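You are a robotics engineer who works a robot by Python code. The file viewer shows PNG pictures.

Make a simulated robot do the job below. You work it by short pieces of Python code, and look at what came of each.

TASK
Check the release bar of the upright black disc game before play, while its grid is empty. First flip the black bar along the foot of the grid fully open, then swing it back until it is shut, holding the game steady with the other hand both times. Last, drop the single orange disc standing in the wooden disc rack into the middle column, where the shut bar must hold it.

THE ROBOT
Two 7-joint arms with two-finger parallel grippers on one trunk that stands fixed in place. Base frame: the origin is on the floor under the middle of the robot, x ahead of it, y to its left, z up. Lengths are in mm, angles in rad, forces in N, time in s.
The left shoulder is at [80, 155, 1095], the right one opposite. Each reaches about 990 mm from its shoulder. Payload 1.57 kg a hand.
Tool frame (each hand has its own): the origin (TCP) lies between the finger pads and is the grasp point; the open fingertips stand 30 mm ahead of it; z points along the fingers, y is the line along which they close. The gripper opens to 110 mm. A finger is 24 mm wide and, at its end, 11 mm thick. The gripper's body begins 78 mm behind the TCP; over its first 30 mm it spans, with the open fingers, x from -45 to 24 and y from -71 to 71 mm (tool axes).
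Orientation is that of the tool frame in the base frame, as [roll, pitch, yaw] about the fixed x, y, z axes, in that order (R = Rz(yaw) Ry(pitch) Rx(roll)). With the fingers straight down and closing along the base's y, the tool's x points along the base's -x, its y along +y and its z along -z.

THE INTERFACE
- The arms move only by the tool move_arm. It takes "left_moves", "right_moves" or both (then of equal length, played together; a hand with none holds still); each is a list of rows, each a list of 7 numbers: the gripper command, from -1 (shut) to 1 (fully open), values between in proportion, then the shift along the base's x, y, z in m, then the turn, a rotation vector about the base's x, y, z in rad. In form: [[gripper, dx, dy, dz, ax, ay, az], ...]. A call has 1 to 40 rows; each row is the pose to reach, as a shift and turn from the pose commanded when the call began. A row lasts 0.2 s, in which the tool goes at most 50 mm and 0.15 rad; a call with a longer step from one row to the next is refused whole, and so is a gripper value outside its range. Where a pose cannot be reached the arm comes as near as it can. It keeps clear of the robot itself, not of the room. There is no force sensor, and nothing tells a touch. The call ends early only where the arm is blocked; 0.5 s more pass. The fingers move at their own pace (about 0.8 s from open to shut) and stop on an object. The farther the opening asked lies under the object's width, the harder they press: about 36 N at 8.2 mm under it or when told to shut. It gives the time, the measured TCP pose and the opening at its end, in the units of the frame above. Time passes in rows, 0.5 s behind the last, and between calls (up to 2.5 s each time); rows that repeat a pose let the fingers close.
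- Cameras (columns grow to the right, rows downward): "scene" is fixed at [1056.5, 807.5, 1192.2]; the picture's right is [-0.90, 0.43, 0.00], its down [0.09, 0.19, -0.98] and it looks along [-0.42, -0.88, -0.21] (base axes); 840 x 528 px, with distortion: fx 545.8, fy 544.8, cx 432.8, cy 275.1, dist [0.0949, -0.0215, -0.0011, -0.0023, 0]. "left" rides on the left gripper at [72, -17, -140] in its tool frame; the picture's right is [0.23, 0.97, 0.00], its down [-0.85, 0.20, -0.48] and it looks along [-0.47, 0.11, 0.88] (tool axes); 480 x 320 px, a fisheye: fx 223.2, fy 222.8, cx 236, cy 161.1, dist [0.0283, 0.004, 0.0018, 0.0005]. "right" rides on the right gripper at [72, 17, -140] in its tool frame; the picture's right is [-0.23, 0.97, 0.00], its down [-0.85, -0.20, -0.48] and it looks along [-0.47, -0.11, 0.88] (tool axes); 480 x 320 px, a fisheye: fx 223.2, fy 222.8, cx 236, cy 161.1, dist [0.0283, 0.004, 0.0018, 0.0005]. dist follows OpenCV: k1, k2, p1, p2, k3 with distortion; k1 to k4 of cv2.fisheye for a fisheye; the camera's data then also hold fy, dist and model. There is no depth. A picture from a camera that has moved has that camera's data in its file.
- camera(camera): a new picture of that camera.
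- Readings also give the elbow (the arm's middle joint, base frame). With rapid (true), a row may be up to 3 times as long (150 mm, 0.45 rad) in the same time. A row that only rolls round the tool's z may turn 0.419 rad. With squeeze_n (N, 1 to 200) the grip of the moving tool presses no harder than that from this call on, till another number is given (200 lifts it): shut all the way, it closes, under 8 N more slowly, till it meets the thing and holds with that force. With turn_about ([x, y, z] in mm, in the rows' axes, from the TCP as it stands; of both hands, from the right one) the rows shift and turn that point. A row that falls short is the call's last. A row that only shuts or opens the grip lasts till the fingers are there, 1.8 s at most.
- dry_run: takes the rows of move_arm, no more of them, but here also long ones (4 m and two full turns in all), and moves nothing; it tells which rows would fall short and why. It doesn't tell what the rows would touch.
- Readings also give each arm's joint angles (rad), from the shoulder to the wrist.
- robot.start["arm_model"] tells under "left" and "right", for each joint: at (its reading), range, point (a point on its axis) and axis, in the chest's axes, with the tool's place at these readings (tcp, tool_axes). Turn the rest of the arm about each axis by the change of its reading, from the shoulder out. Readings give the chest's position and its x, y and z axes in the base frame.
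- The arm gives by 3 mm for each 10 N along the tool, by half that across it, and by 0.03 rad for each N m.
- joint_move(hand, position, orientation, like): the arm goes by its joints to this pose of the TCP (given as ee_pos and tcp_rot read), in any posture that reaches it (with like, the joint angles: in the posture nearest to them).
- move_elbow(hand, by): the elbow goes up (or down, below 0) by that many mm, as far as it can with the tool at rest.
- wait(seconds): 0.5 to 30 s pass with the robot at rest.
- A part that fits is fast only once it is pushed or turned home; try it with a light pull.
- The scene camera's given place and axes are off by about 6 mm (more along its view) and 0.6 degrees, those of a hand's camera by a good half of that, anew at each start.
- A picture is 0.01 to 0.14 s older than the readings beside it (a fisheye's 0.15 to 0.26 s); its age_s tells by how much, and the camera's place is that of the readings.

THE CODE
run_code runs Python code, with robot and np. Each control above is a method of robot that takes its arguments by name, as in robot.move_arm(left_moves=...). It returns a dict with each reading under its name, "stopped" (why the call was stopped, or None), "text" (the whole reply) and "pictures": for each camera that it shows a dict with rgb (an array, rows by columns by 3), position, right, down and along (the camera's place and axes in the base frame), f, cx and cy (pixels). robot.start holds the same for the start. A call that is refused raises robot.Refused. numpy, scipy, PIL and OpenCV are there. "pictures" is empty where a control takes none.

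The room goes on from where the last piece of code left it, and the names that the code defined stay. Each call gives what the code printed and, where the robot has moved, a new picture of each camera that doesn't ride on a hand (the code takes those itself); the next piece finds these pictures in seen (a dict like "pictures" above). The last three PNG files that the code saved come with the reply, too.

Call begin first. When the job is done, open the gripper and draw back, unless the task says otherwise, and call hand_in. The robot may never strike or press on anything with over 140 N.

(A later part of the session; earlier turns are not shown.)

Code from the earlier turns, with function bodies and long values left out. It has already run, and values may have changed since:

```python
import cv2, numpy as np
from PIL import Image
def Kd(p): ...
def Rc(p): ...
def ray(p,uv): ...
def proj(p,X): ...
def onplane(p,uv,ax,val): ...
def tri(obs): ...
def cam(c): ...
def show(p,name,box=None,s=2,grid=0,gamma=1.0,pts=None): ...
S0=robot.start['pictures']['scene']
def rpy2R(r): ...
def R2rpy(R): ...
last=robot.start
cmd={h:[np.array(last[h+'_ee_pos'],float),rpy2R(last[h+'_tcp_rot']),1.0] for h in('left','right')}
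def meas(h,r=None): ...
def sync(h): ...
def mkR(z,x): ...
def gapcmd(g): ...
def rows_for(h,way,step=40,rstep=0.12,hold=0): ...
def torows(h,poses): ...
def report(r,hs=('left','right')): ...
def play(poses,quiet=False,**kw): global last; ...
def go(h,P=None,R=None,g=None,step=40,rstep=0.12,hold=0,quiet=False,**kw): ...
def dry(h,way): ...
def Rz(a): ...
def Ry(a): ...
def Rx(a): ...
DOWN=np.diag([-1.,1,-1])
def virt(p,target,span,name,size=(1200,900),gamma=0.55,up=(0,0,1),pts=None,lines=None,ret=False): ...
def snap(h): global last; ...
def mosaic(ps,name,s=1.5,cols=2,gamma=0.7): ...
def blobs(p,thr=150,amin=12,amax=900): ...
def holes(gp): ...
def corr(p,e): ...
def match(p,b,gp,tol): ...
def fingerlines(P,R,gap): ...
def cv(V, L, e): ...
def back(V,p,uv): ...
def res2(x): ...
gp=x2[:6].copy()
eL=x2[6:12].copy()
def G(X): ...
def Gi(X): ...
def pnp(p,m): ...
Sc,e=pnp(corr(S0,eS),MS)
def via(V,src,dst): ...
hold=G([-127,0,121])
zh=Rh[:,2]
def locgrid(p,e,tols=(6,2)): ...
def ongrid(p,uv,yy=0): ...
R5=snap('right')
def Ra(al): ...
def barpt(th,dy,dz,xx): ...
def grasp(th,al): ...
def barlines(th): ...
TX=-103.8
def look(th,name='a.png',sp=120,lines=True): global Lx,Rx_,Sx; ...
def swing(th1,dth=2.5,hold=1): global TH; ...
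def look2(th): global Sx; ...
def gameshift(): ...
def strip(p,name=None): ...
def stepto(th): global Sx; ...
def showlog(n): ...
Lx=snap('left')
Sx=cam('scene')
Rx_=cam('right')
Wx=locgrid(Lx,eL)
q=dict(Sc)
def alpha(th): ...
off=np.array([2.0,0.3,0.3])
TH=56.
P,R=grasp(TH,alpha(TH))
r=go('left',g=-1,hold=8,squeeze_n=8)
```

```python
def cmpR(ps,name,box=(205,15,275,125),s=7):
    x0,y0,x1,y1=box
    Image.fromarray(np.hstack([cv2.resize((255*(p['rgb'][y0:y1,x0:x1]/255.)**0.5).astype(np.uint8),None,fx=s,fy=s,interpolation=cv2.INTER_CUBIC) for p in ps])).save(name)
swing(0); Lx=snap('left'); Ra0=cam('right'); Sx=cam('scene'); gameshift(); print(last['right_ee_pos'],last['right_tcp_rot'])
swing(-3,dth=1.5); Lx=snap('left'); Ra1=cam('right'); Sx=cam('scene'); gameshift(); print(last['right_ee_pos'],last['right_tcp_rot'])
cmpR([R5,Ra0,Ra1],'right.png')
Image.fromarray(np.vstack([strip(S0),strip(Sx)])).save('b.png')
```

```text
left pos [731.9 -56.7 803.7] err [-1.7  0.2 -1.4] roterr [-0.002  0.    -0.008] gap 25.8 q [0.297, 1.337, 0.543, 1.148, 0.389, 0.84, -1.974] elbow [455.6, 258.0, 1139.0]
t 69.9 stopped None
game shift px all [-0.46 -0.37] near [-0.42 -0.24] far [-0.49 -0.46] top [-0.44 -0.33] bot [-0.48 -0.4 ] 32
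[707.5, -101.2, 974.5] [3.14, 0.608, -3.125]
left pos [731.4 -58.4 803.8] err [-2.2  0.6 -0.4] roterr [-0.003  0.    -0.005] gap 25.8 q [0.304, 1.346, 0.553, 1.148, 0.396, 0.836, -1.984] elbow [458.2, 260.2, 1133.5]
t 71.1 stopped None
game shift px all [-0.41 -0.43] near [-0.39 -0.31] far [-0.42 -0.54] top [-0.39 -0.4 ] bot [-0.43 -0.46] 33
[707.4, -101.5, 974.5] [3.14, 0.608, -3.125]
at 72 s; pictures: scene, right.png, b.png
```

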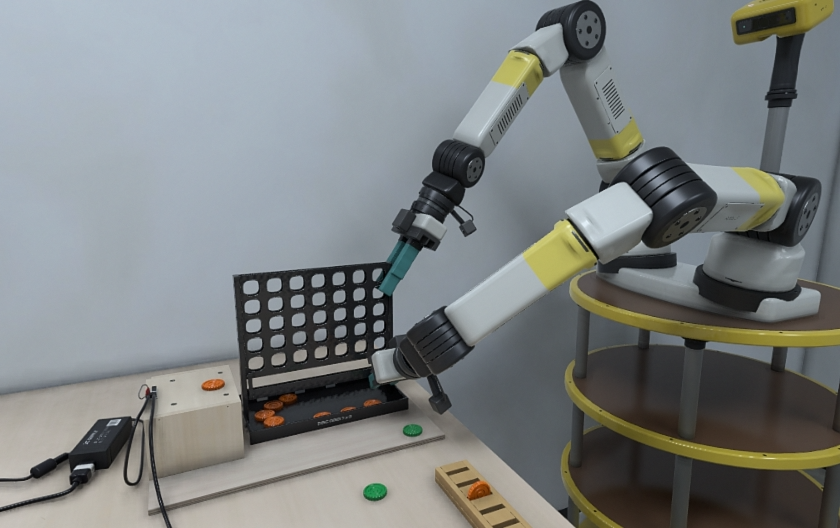

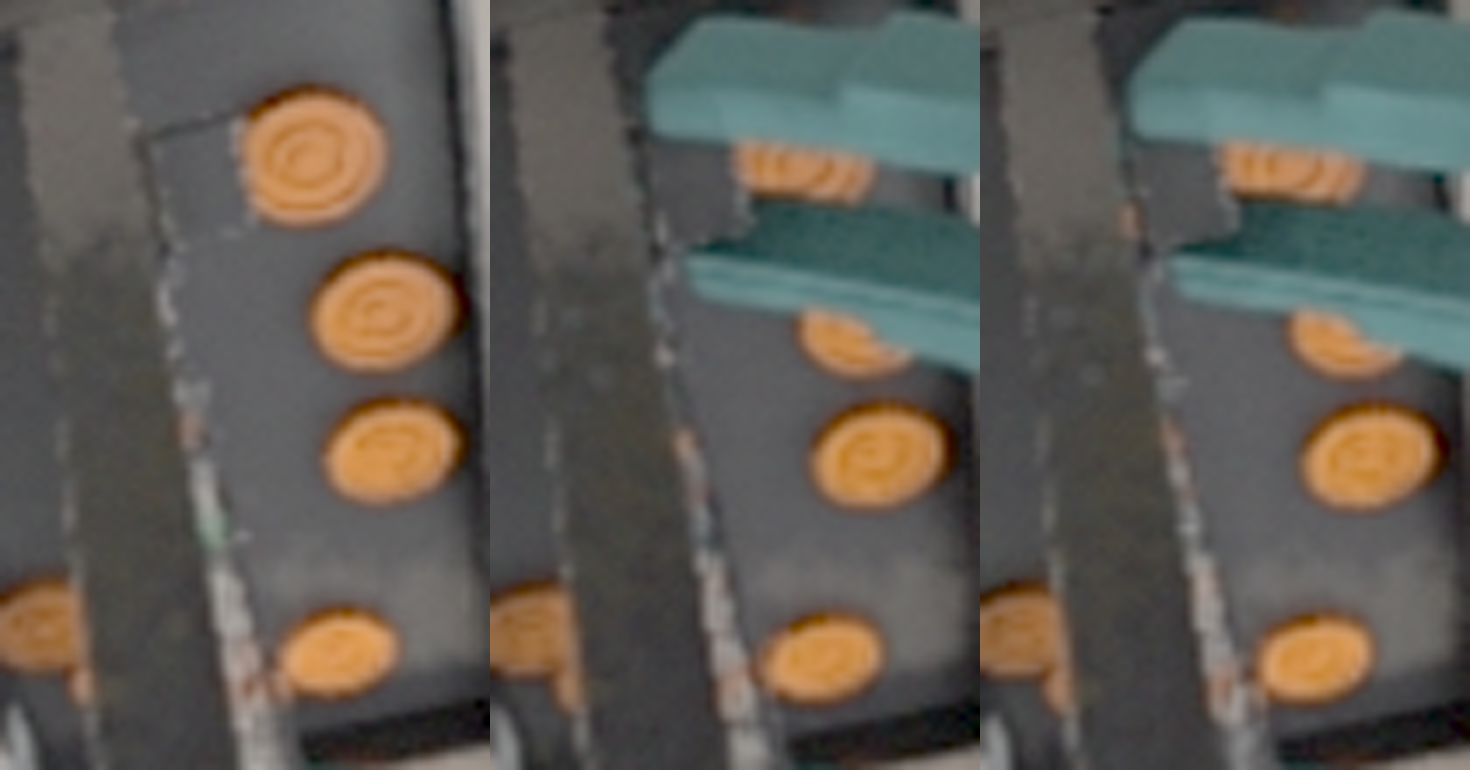

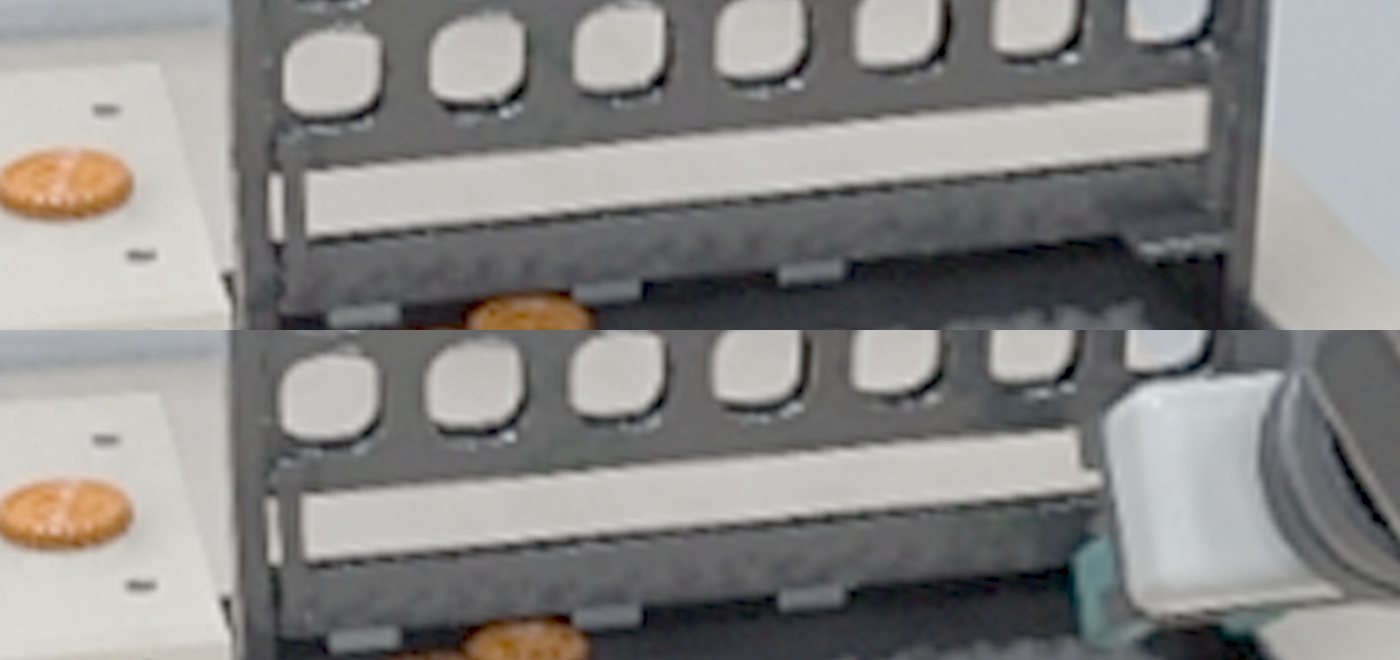

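```python
swing(-5,dth=1); Lx=snap('left'); Ra2=cam('right'); Sx=cam('scene'); gameshift(); print(last['right_ee_pos'],last['right_tcp_rot'])
go('left',g=gapcmd(40),hold=4)
P,R,_=cmd['left']
go('left',P-R[:,2]*40+[0,0,5],None,None,step=8)
Lx=snap('left'); Ra3=cam('right'); Sx=cam('scene'); gameshift(); print(last['right_ee_pos'],last['right_tcp_rot'])
cmpR([R5,Ra2,Ra3],'right.png')
Image.fromarray(np.vstack([strip(S0),strip(Sx)])).save('b.png')
virt(corr(Lx,eL),barpt(0,6,-30,TX),130,'a.png',size=(1000,750),lines=barlines(0));
```

```text
left pos [731.5 -58.7 803.8] err [-2.2  1.6  0.1] roterr [ 0.004 -0.001 -0.002] gap 25.7 q [0.304, 1.347, 0.553, 1.148, 0.396, 0.836, -1.984] elbow [458.2, 260.2, 1133.5]
t 72.3 stopped None
game shift px all [-0.49 -0.47] near [-0.48 -0.35] far [-0.49 -0.57] top [-0.46 -0.43] bot [-0.53 -0.49] 33
[708.1, -99.3, 973.8] [-3.142, 0.608, -3.125]
left pos [731.9 -61.2 803.5] err [-1.8 -0.9 -0.2] roterr [ 0.004 -0.    -0.002] gap 39.7 q [0.302, 1.349, 0.553, 1.147, 0.396, 0.836, -1.983] elbow [456.9, 257.7, 1134.9]
t 74.4 stopped None
left pos [729.6 -27.  829.2] err [-3.4 -0.3 -1.1] roterr [ 0.004 -0.    -0.002] gap 39.7 q [0.354, 1.286, 0.557, 1.187, 0.389, 0.878, -1.979] elbow [450.7, 282.9, 1155.8]
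t 76.0 stopped None
game shift px all [-0.25 -0.38] near [-0.21 -0.24] far [-0.28 -0.48] top [-0.22 -0.34] bot [-0.28 -0.42] 32
[707.9, -100.5, 973.2] [3.14, 0.608, -3.125]
at 76 s; pictures: scene, right.png, b.png, a.png
```

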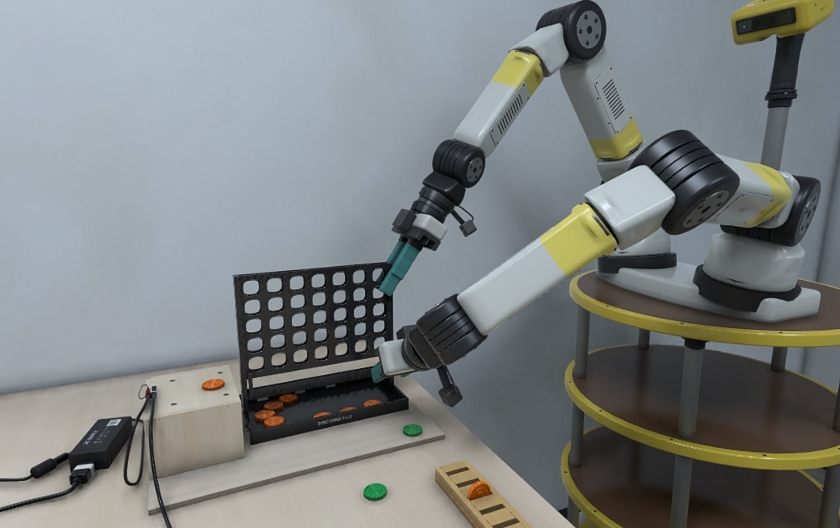

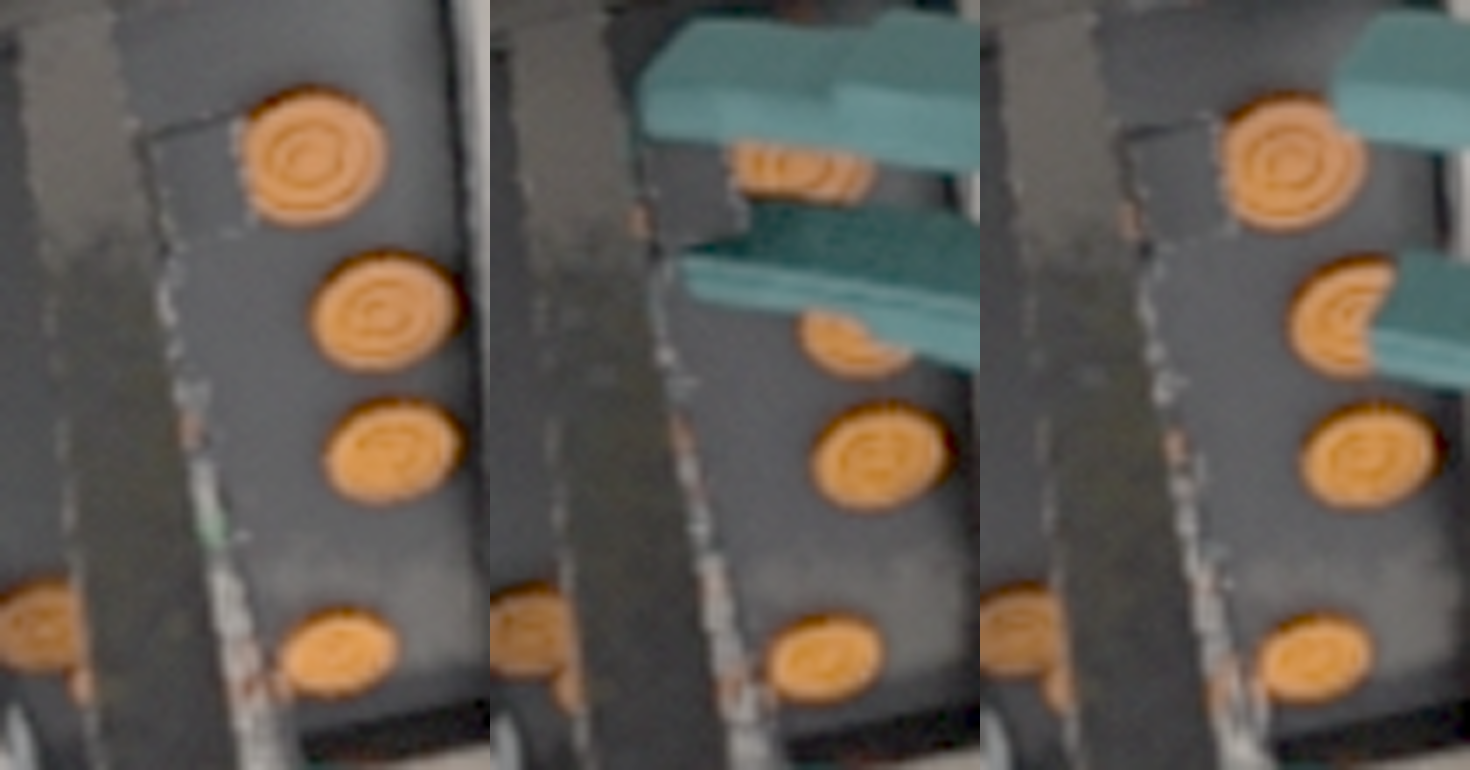

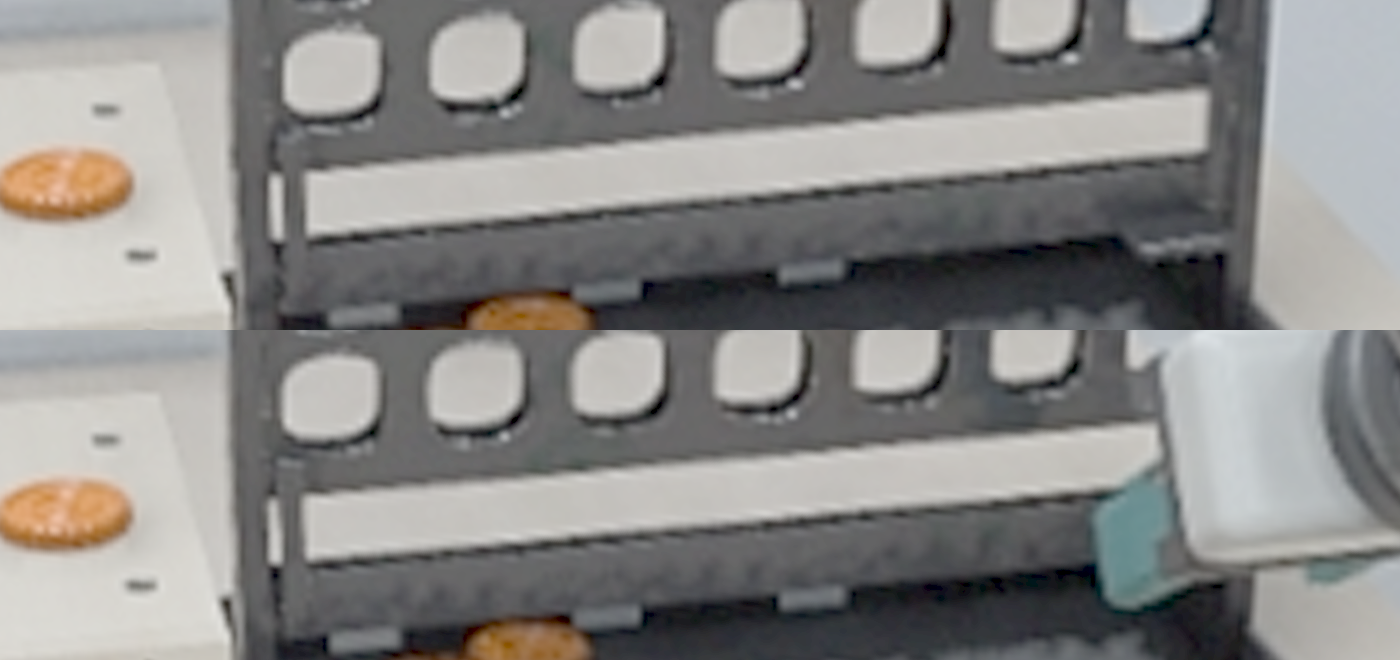

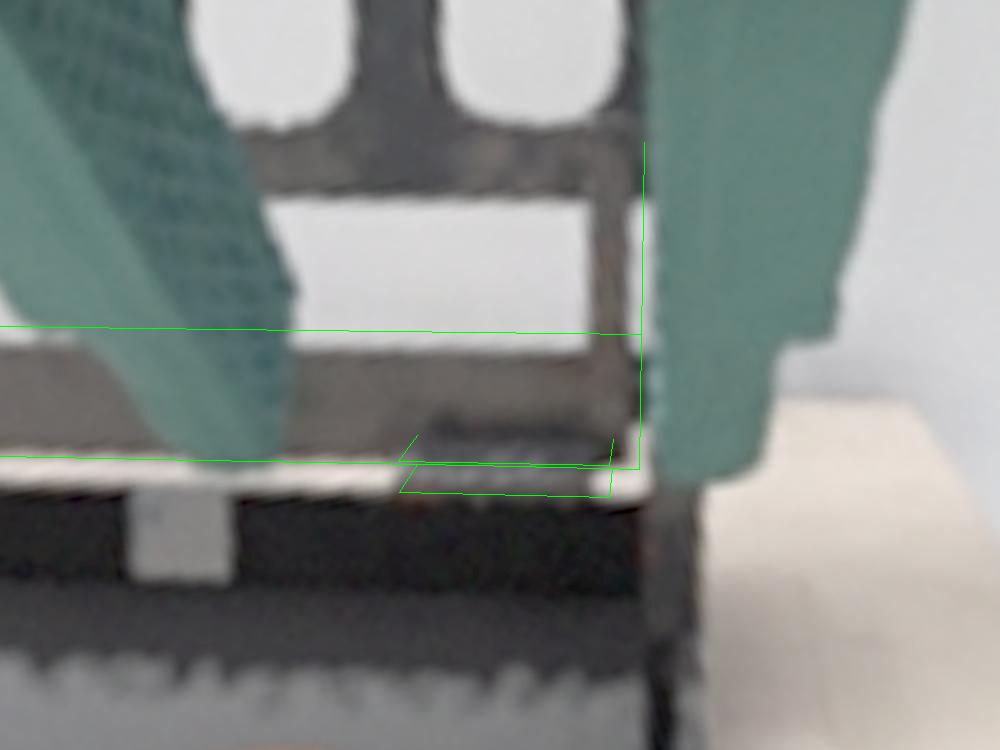

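```python
P,R,_=cmd['left']
go('left',P+[-10,70,70],None,None,step=20,quiet=True)
go('right',g=gapcmd(60),hold=4,quiet=True)
go('right',hold-zh*110,None,None,step=20)
Sx=cam('scene'); gameshift()
way=[([715,200,930],Rz(-30)@Ry(-20)@DOWN,None),([715,255,880],Ry(-10)@DOWN,None)]
dry('left',way)
play({'left':rows_for('left',way,step=30)})
D1=snap('left')
go('left',[715,215,860],Rz(20)@Ry(-10)@DOWN,step=20); D2=snap('left')
go('left',[715,300,860],Rz(-20)@Ry(-10)@DOWN,step=20); D3=snap('left')
Sx=cam('scene')
mosaic([D1,D2,D3],'a.png',gamma=1)
```

```text
right pos [ 643.2 -101.4 1063.9] err [-3.   0.4 -1.1] roterr [-0.001  0.003  0.001] gap 60.6 q [-0.48, 0.293, -0.351, 2.033, -0.457, 0.269, 0.508] elbow [216.9, -157.2, 1467.6]
t 81.1 stopped None
game shift px all [-0.05 -0.32] near [-0.06 -0.25] far [-0.04 -0.37] top [-0.02 -0.28] bot [-0.08 -0.34] 35
every row is in reach
left pos [713.5 255.7 879.2] err [-1.5  0.7 -0.8] roterr [-0.002  0.004  0.001] gap 39.7 q [-0.119, 0.853, -0.442, 1.489, 0.325, 0.67, -0.398] elbow [398.9, 171.8, 1327.7]
t 84.6 stopped None
left pos [713.4 215.3 859.7] err [-1.6  0.3 -0.3] roterr [ 0.002  0.001 -0.002] gap 39.7 q [-0.283, 0.927, -0.569, 1.511, 0.396, 0.637, -0.01] elbow [404.3, 114.4, 1316.3]
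t 86.1 stopped None
left pos [712.7 300.5 860.3] err [-2.3  0.5  0.3] roterr [-0.004 -0.002 -0.008] gap 39.7 q [0.101, 0.869, -0.26, 1.428, 0.236, 0.686, -0.792] elbow [403.4, 231.7, 1310.3]
t 88.2 stopped None
at 89 s; pictures: scene, a.png
```

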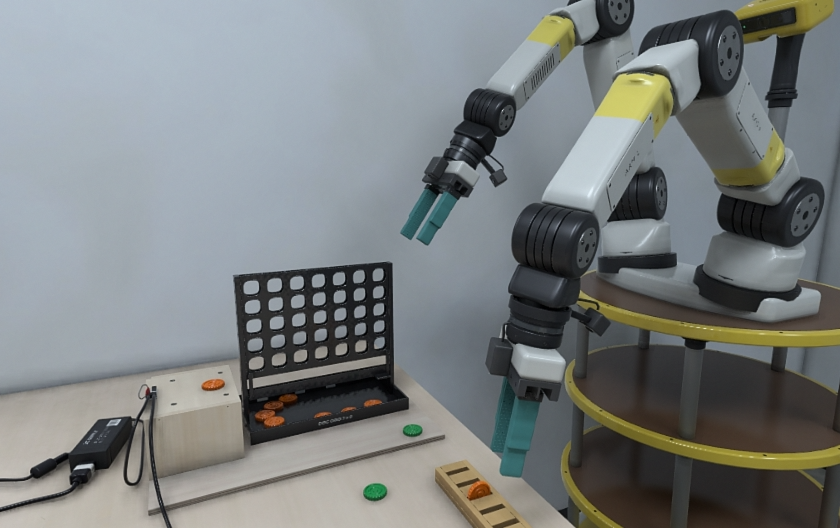

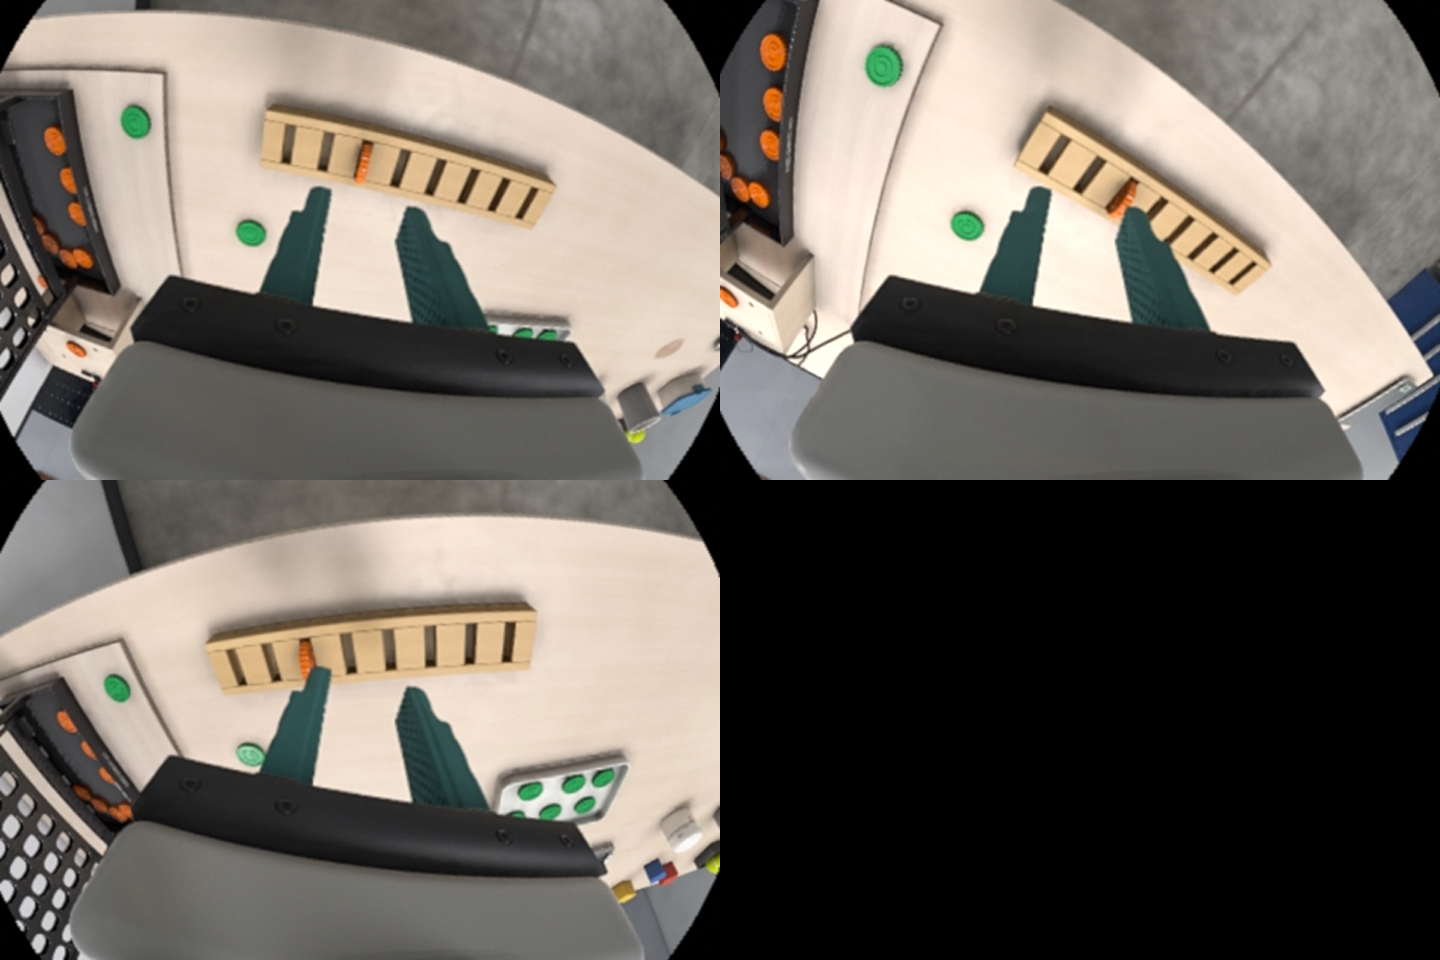

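```python
def ortho(p,o,ex,ey,w,h,s=5,gamma=1):
    u,v=np.meshgrid(np.arange(w*s)/s,np.arange(h*s)/s)
    X=np.array(o,float)+u[...,None]*np.array(ex,float)+v[...,None]*np.array(ey,float)
    m=proj(p,X.reshape(-1,3)).reshape(h*s,w*s,2).astype(np.float32)
    im=cv2.remap(p['rgb'],m[...,0],m[...,1],cv2.INTER_CUBIC)
    return (255*(im/255.)**gamma).astype(np.uint8)
Ds=[corr(d,eL) for d in (D1,D2,D3)]
def slotim(p,z): return ortho(p,[685,170,z],[0,1,0],[1,0,0],260,70,s=2).mean(2)
for z in range(752,776,2):
    a=[slotim(p,z)[35:85] for p in Ds]
    print(z,round(np.corrcoef(a[1][:,20:140].ravel(),a[2][:,20:140].ravel())[0,1],3),round(np.corrcoef(a[0][:,200:].ravel(),a[2][:,200:].ravel())[0,1],3))
ims=[ortho(p,[685,170,762],[0,1,0],[1,0,0],260,70) for p in Ds+[Sc]]
Image.fromarray(np.vstack(ims)).save('a.png')
```

```text
752 0.14 0.859
754 0.254 0.9
756 0.454 0.921
758 0.697 0.906
760 0.847 0.849
762 0.811 0.761
764 0.645 0.654
766 0.419 0.541
768 0.146 0.427
770 -0.144 0.316
772 -0.341 0.21
774 -0.392 0.11
at 89 s; pictures: a.png
```

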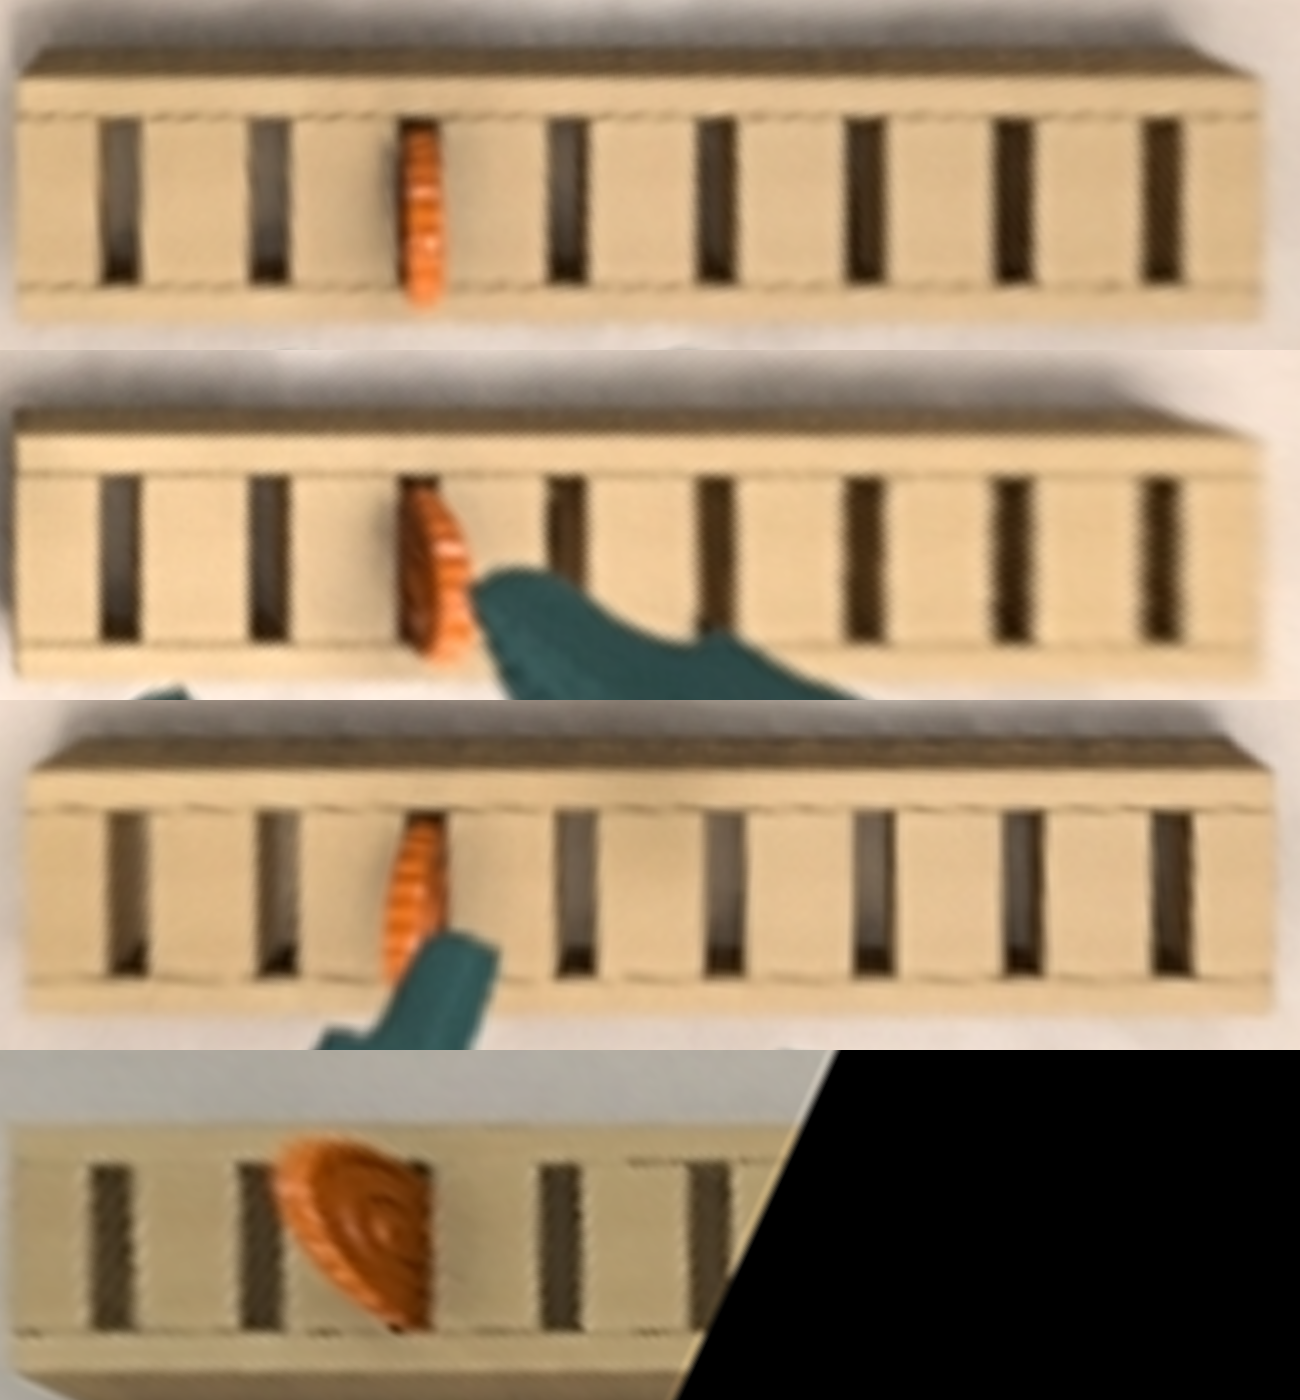

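```python
for pit in (15,22,28):
    R=Rz(gp[3])@Ry(-pit)@DOWN
    dry('left',[([725,254,1080],Ry(-8)@DOWN,None),(G([0,0,149+40])-R[:,2]*33,R,None)])
Rp=Ry(-8)@DOWN
Pp=np.array([725.5,254,766.])-Rp[:,2]*30
go('left',Pp+[1.8,-0.5,45],Rp,gapcmd(30),step=20)
go('left',Pp+[1.8,-0.5,20],Rp,None,step=10,hold=1)
D4=snap('left'); Sx=cam('scene'); q=dict(Sc); q['rgb']=Sx['rgb']
p=corr(D4,eL)
circ=lambda c,r=16:np.array([c+r*np.array([np.cos(t),0,np.sin(t)]) for t in np.linspace(0,2*np.pi,40)])
dc=np.array([725.5,254,763.])
virt(p,dc+[0,0,15],90,'a.png',gamma=1,size=(900,800),lines=[circ(dc+[0,3.7,0]),circ(dc-[0,3.7,0])])
virt(q,dc+[0,0,15],110,'b.png',gamma=0.8,size=(900,800),lines=[circ(dc+[0,3.7,0])]+fingerlines(p['tcp'],p['R'],p['gap']));
```

```text
left hand would fall short: row 11 (row 11: the arm is stretched; short by 27.0 mm and 0.017 rad; no clear posture reaches the last pose from here; it does with the tool turned by [0.017, -0.524, 0.0] rad about the base axes)
every row is in reach
every row is in reach
left pos [721.8 254.3 840.2] err [-1.3  0.8 -0.5] roterr [ 0.002  0.004 -0.002] gap 30.9 q [-0.093, 0.949, -0.426, 1.414, 0.325, 0.681, -0.389] elbow [420.8, 173.1, 1293.1]
t 89.8 stopped None
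left pos [722.2 254.1 817.4] err [-0.9  0.6  1.7] roterr [ 0.003  0.002 -0.003] gap 30.9 q [-0.077, 0.984, -0.407, 1.414, 0.332, 0.642, -0.396] elbow [426.7, 173.4, 1284.8]
t 90.9 stopped None
at 91 s; pictures: scene, a.png, b.png
```

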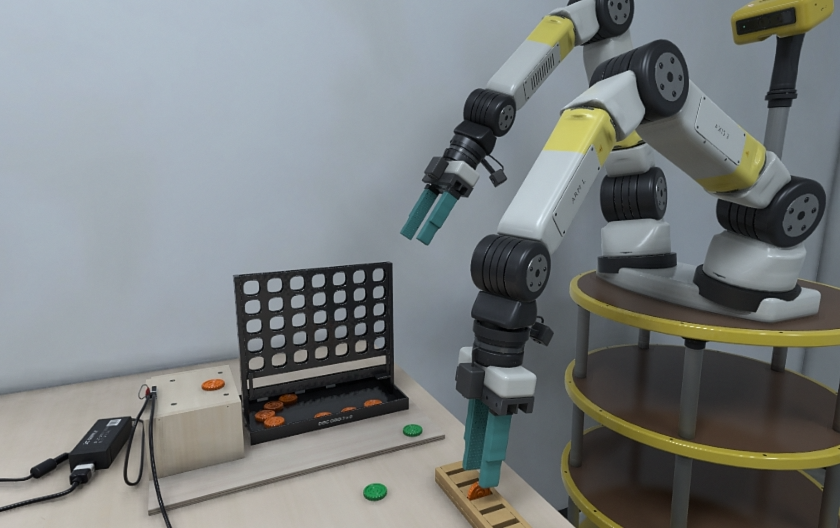

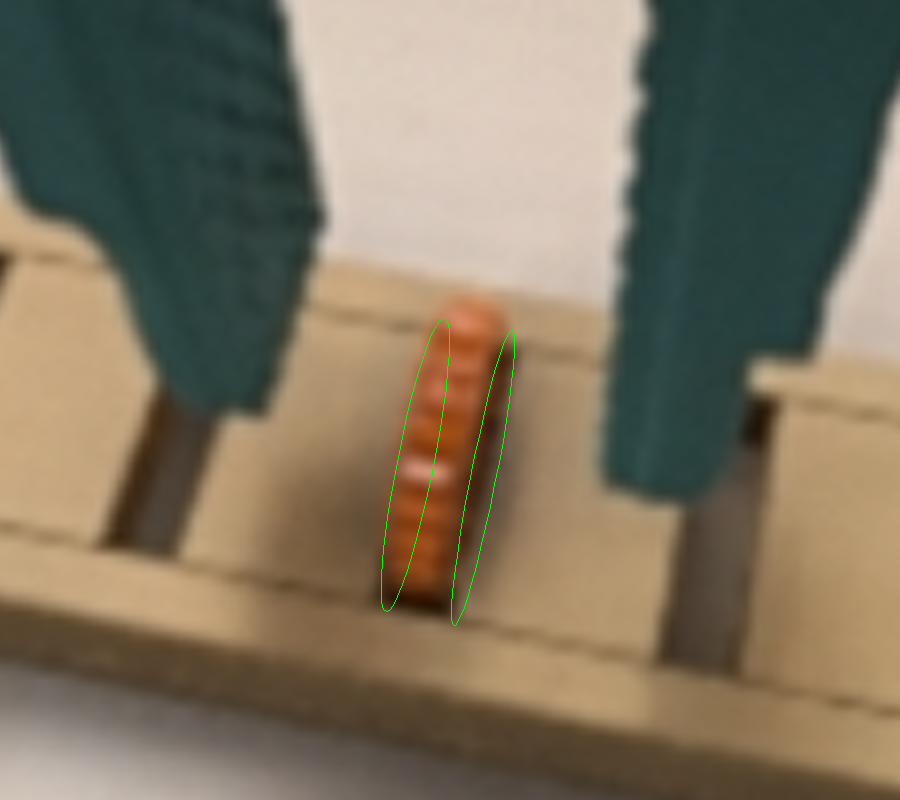

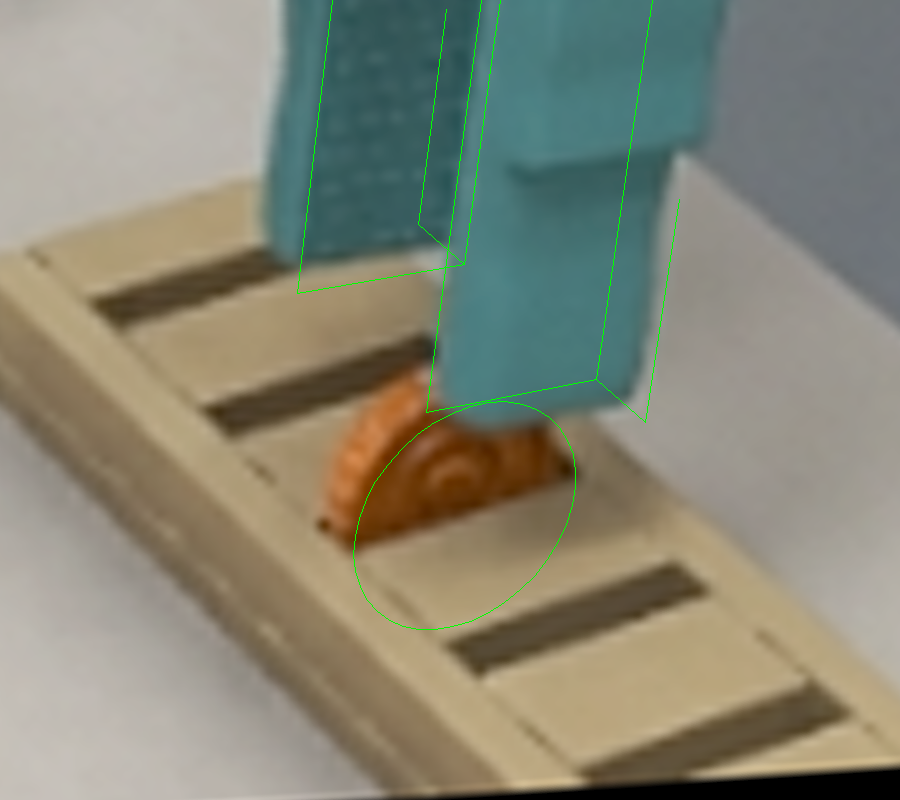

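```python
go('left',Pp+[1.8,-0.4,0],Rp,gapcmd(20),step=5,hold=2)
D5=snap('left'); Sx=cam('scene'); q=dict(Sc); q['rgb']=Sx['rgb']; print(D5['tcp'])
virt(corr(D5,eL),dc+[0,0,10],70,'a.png',gamma=1,size=(800,700))
virt(q,dc+[0,0,15],90,'b.png',gamma=0.8,size=(800,700));
```

```text
left pos [721.9 254.2 796. ] err [-1.2  0.6  0.3] roterr [-0.005 -0.    -0.004] gap 24.9 q [-0.058, 1.018, -0.387, 1.407, 0.34, 0.611, -0.407] elbow [432.3, 177.3, 1270.9]
t 93.4 stopped None
[721.9 254.2 796.1]
at 94 s; pictures: scene, a.png, b.png
```

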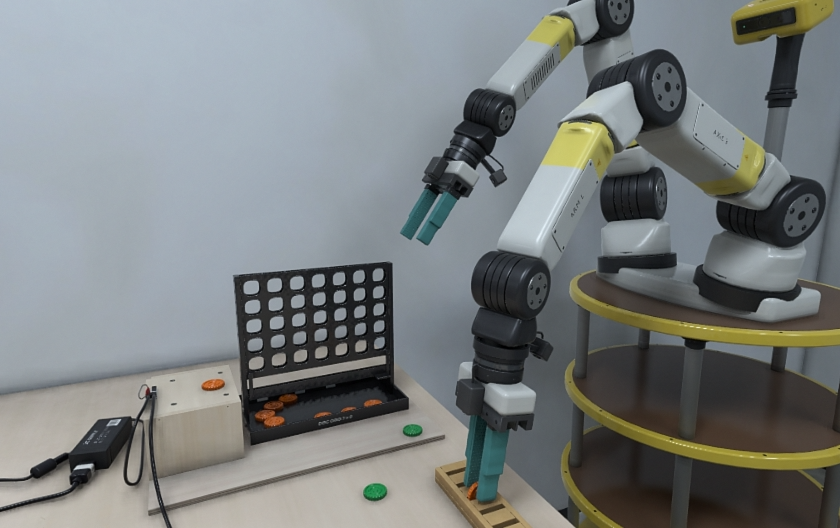

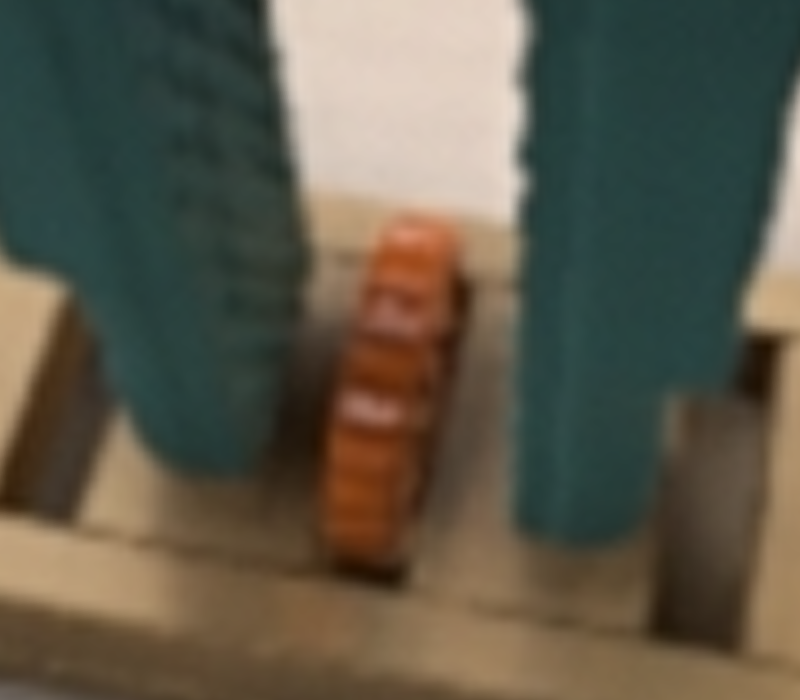

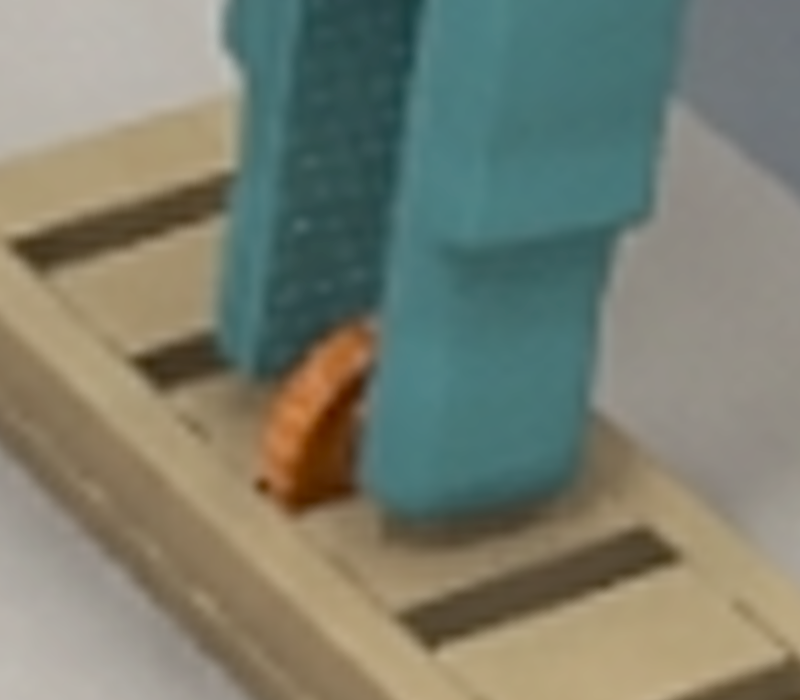

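```python
go('left',Pp+[1.8,0.5,0],Rp,None,hold=1,quiet=True)
r=go('left',g=-1,hold=7,squeeze_n=14)
assert 4<r['left_finger_gap']<10
P=cmd['left'][0]
go('left',P+[0,0,28],step=4,quiet=True)
go('left',P+[0,0,70],step=15)
D6=snap('left'); Sx=cam('scene'); q=dict(Sc); q['rgb']=Sx['rgb']
c=D6['tcp']+D6['R']@[0,0,32]
virt(corr(D6,eL),c,70,'a.png',gamma=1,size=(800,700))
Vd=virt(q,c,90,'b.png',gamma=0.8,size=(800,700),lines=[circ(c+[0,3.7,0])]+fingerlines(D6['tcp'],D6['R'],D6['gap']))
```

```text
left pos [722.9 255.2 795.5] err [-0.2  0.7 -0.2] roterr [ 0.003  0.007 -0.003] gap 5.5 q [-0.061, 1.021, -0.394, 1.401, 0.335, 0.618, -0.4] elbow [432.5, 174.7, 1267.6]
t 97.5 stopped None
left pos [720.9 254.1 865.2] err [-2.2 -0.4 -0.5] roterr [ 0.002  0.007 -0.003] gap 5.5 q [-0.101, 0.904, -0.426, 1.419, 0.297, 0.719, -0.37] elbow [408.8, 171.4, 1309.0]
t 100.3 stopped None
at 101 s; pictures: scene, a.png, b.png
```

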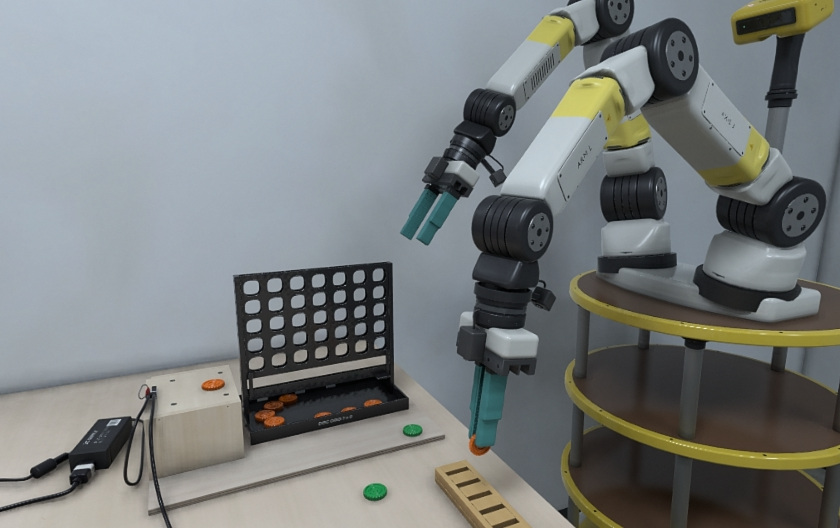

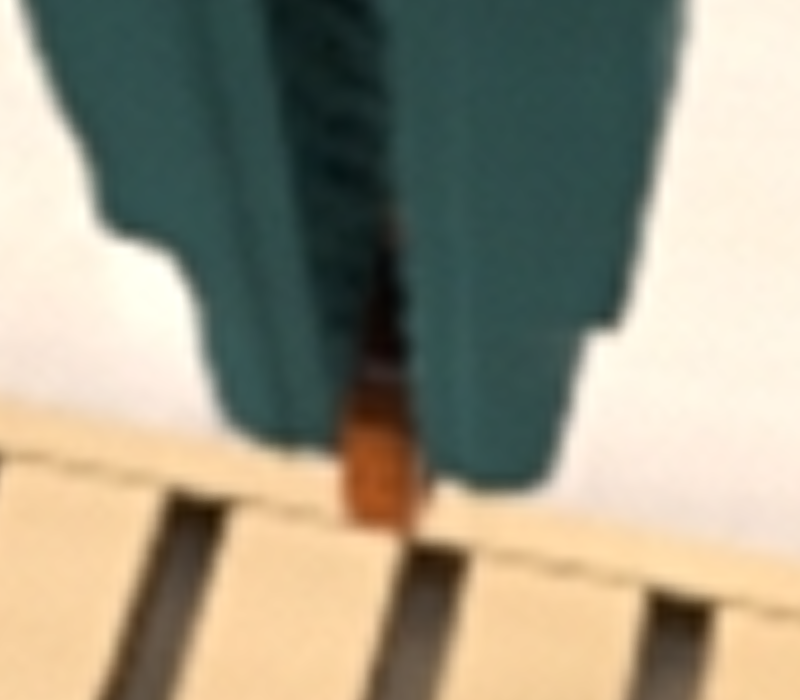

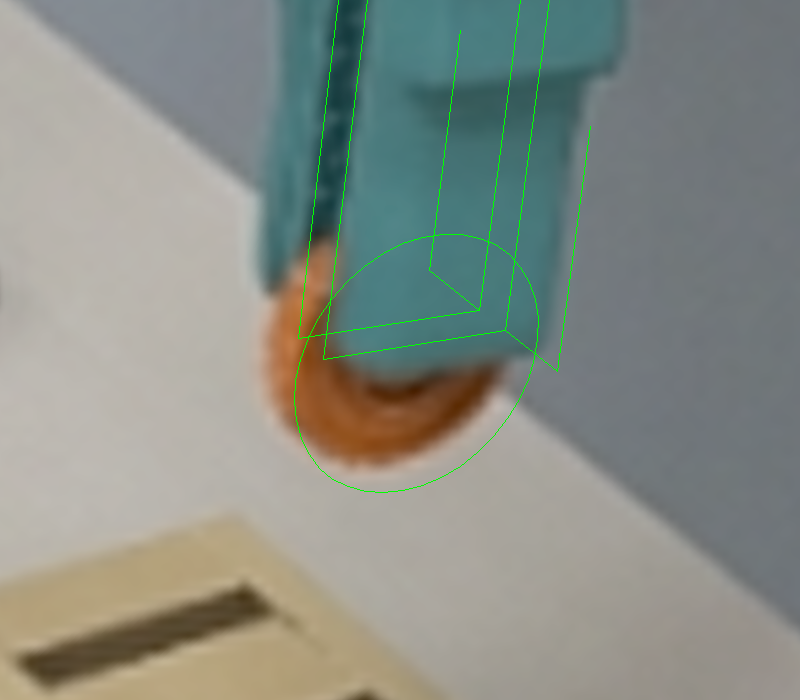

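```python
go('right',[590,-180,1150],Ry(-25)@DOWN,1,step=30)
go('right',[490,-242,1230],Ry(-10)@DOWN,1,step=30)
Ri=Rz(gp[3])@Ry(-27)@DOWN
DT=np.array([-0.5,0,32.])
def tcpfor(X): return G(X)-Ri@DT
way=[([715,254,1090],Ry(-20)@DOWN,None),(tcpfor([0,0,149+16+50]),Ri,None)]
dry('left',way)
play({'left':rows_for('left',way,step=25)})
E1=snap('left'); Sx=cam('scene')
show(E1,'left.png',s=3,grid=20,gamma=0.6)
```

```text
right pos [ 587.3 -179.3 1150.8] err [-2.7  0.7  0.8] roterr [ 0.001 -0.003  0.   ] gap 109.5 q [-0.271, 0.079, -0.232, 1.927, -0.222, 0.71, 0.143] elbow [149.5, -209.0, 1480.9]
t 102.2 stopped None
right pos [ 488.4 -242.9 1230.6] err [-1.6 -0.9  0.6] roterr [ 0.001 -0.003 -0.001] gap 109.5 q [-0.211, -0.07, -0.265, 1.772, -0.173, 1.251, -0.031] elbow [92.2, -224.5, 1482.6]
t 103.7 stopped None
every row is in reach
left pos [ 818.1  -99.1 1094.5] err [-3.2 -0.9 -2.6] roterr [-0.001 -0.003 -0.003] gap 5.5 q [-0.637, 0.981, -0.559, 0.826, 0.162, 1.012, 0.319] elbow [371.2, -0.1, 1312.3]
t 109.6 stopped None
at 110 s; pictures: scene, left.png
```

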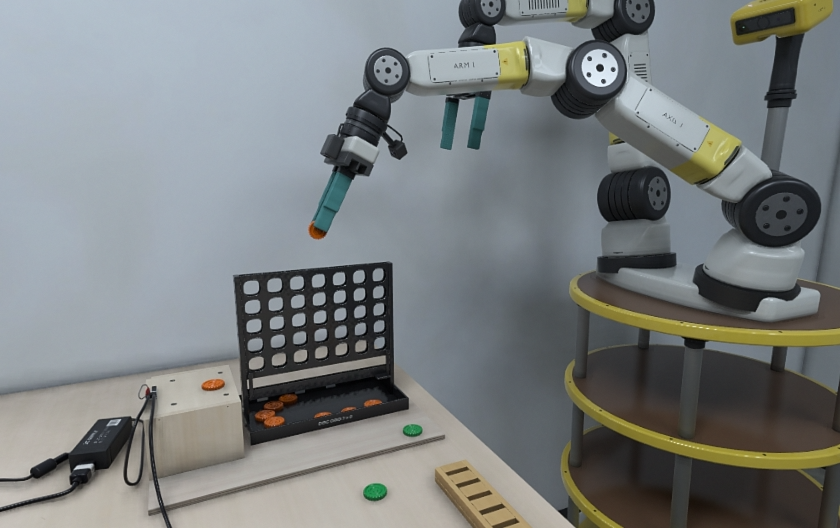

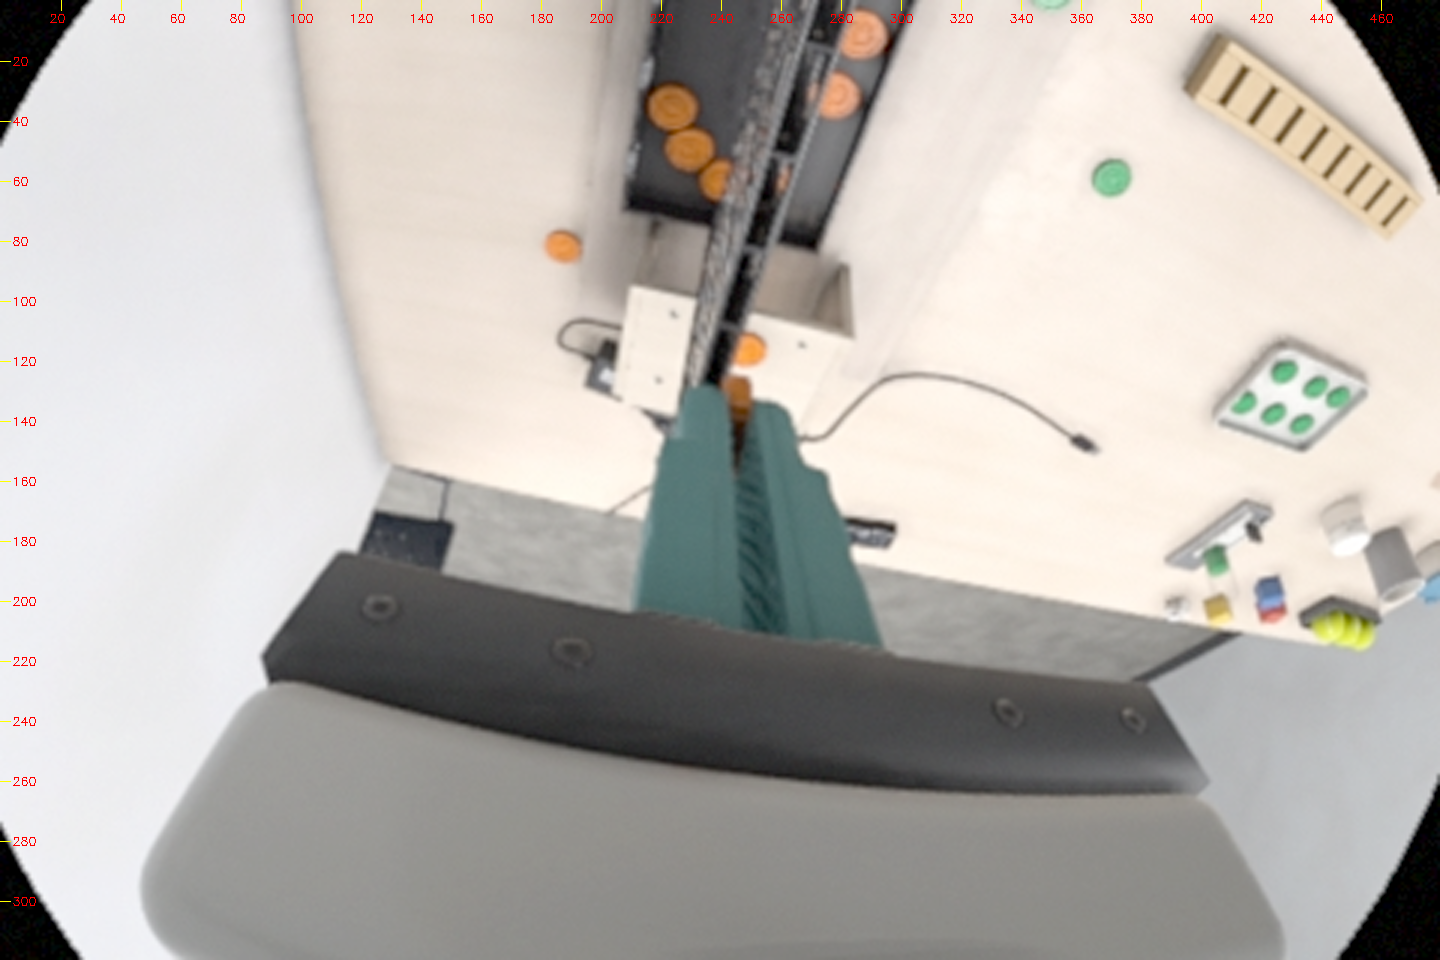

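```python
def topmap(p,name=None,z=149):
    im=ortho(corr(p,eL),G([-130,-30,z]),Rz(gp[3])[:,0],Rz(gp[3])[:,1],230,60,s=6,gamma=0.5).copy()
    for k in range(-4,3):
        u=int((130+(k+.5)*gp[4])*6); cv2.line(im,(u,90),(u,120),(0,255,0),1)
    for u in range(0,1380,60): cv2.line(im,(u,180),(u+8,180),(0,255,0),1)
    return im
def sidemap(Sx):
    q=dict(Sc); q['rgb']=Sx['rgb']
    im=ortho(q,G([70,3.7,215]),-Rz(gp[3])[:,0],[0,0,-1],140,110,s=7,gamma=0.6).copy()
    cv2.line(im,(490,0),(490,770),(0,255,0),1); cv2.line(im,(0,66*7),(980,66*7),(0,255,0),1)
    return im
o2=np.array([2.5,0.5,1.5])
go('left',tcpfor([0,0,149+16+9])+o2,Ri,step=8,hold=1)
E2=snap('left'); Sx=cam('scene')
print('disc centre (game frame)',Gi(E2['tcp']+E2['R']@DT))
Image.fromarray(np.vstack([topmap(E1),topmap(E2)])).save('a.png')
Image.fromarray(sidemap(Sx)).save('b.png')
virt(corr(E2,eL),G([-10,0,155]),70,'c.png',size=(900,900),gamma=0.5);
```

```text
left pos [ 820.8  -97.  1058.5] err [-3.   0.7  0.9] roterr [-0.001 -0.003 -0.003] gap 5.5 q [-0.641, 0.998, -0.55, 0.906, 0.162, 0.916, 0.319] elbow [370.0, -5.6, 1311.8]
t 111.6 stopped None
disc centre (game frame) [  0.01597453   0.92028198 175.99713164]
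at 112 s; pictures: scene, a.png, b.png, c.png
```

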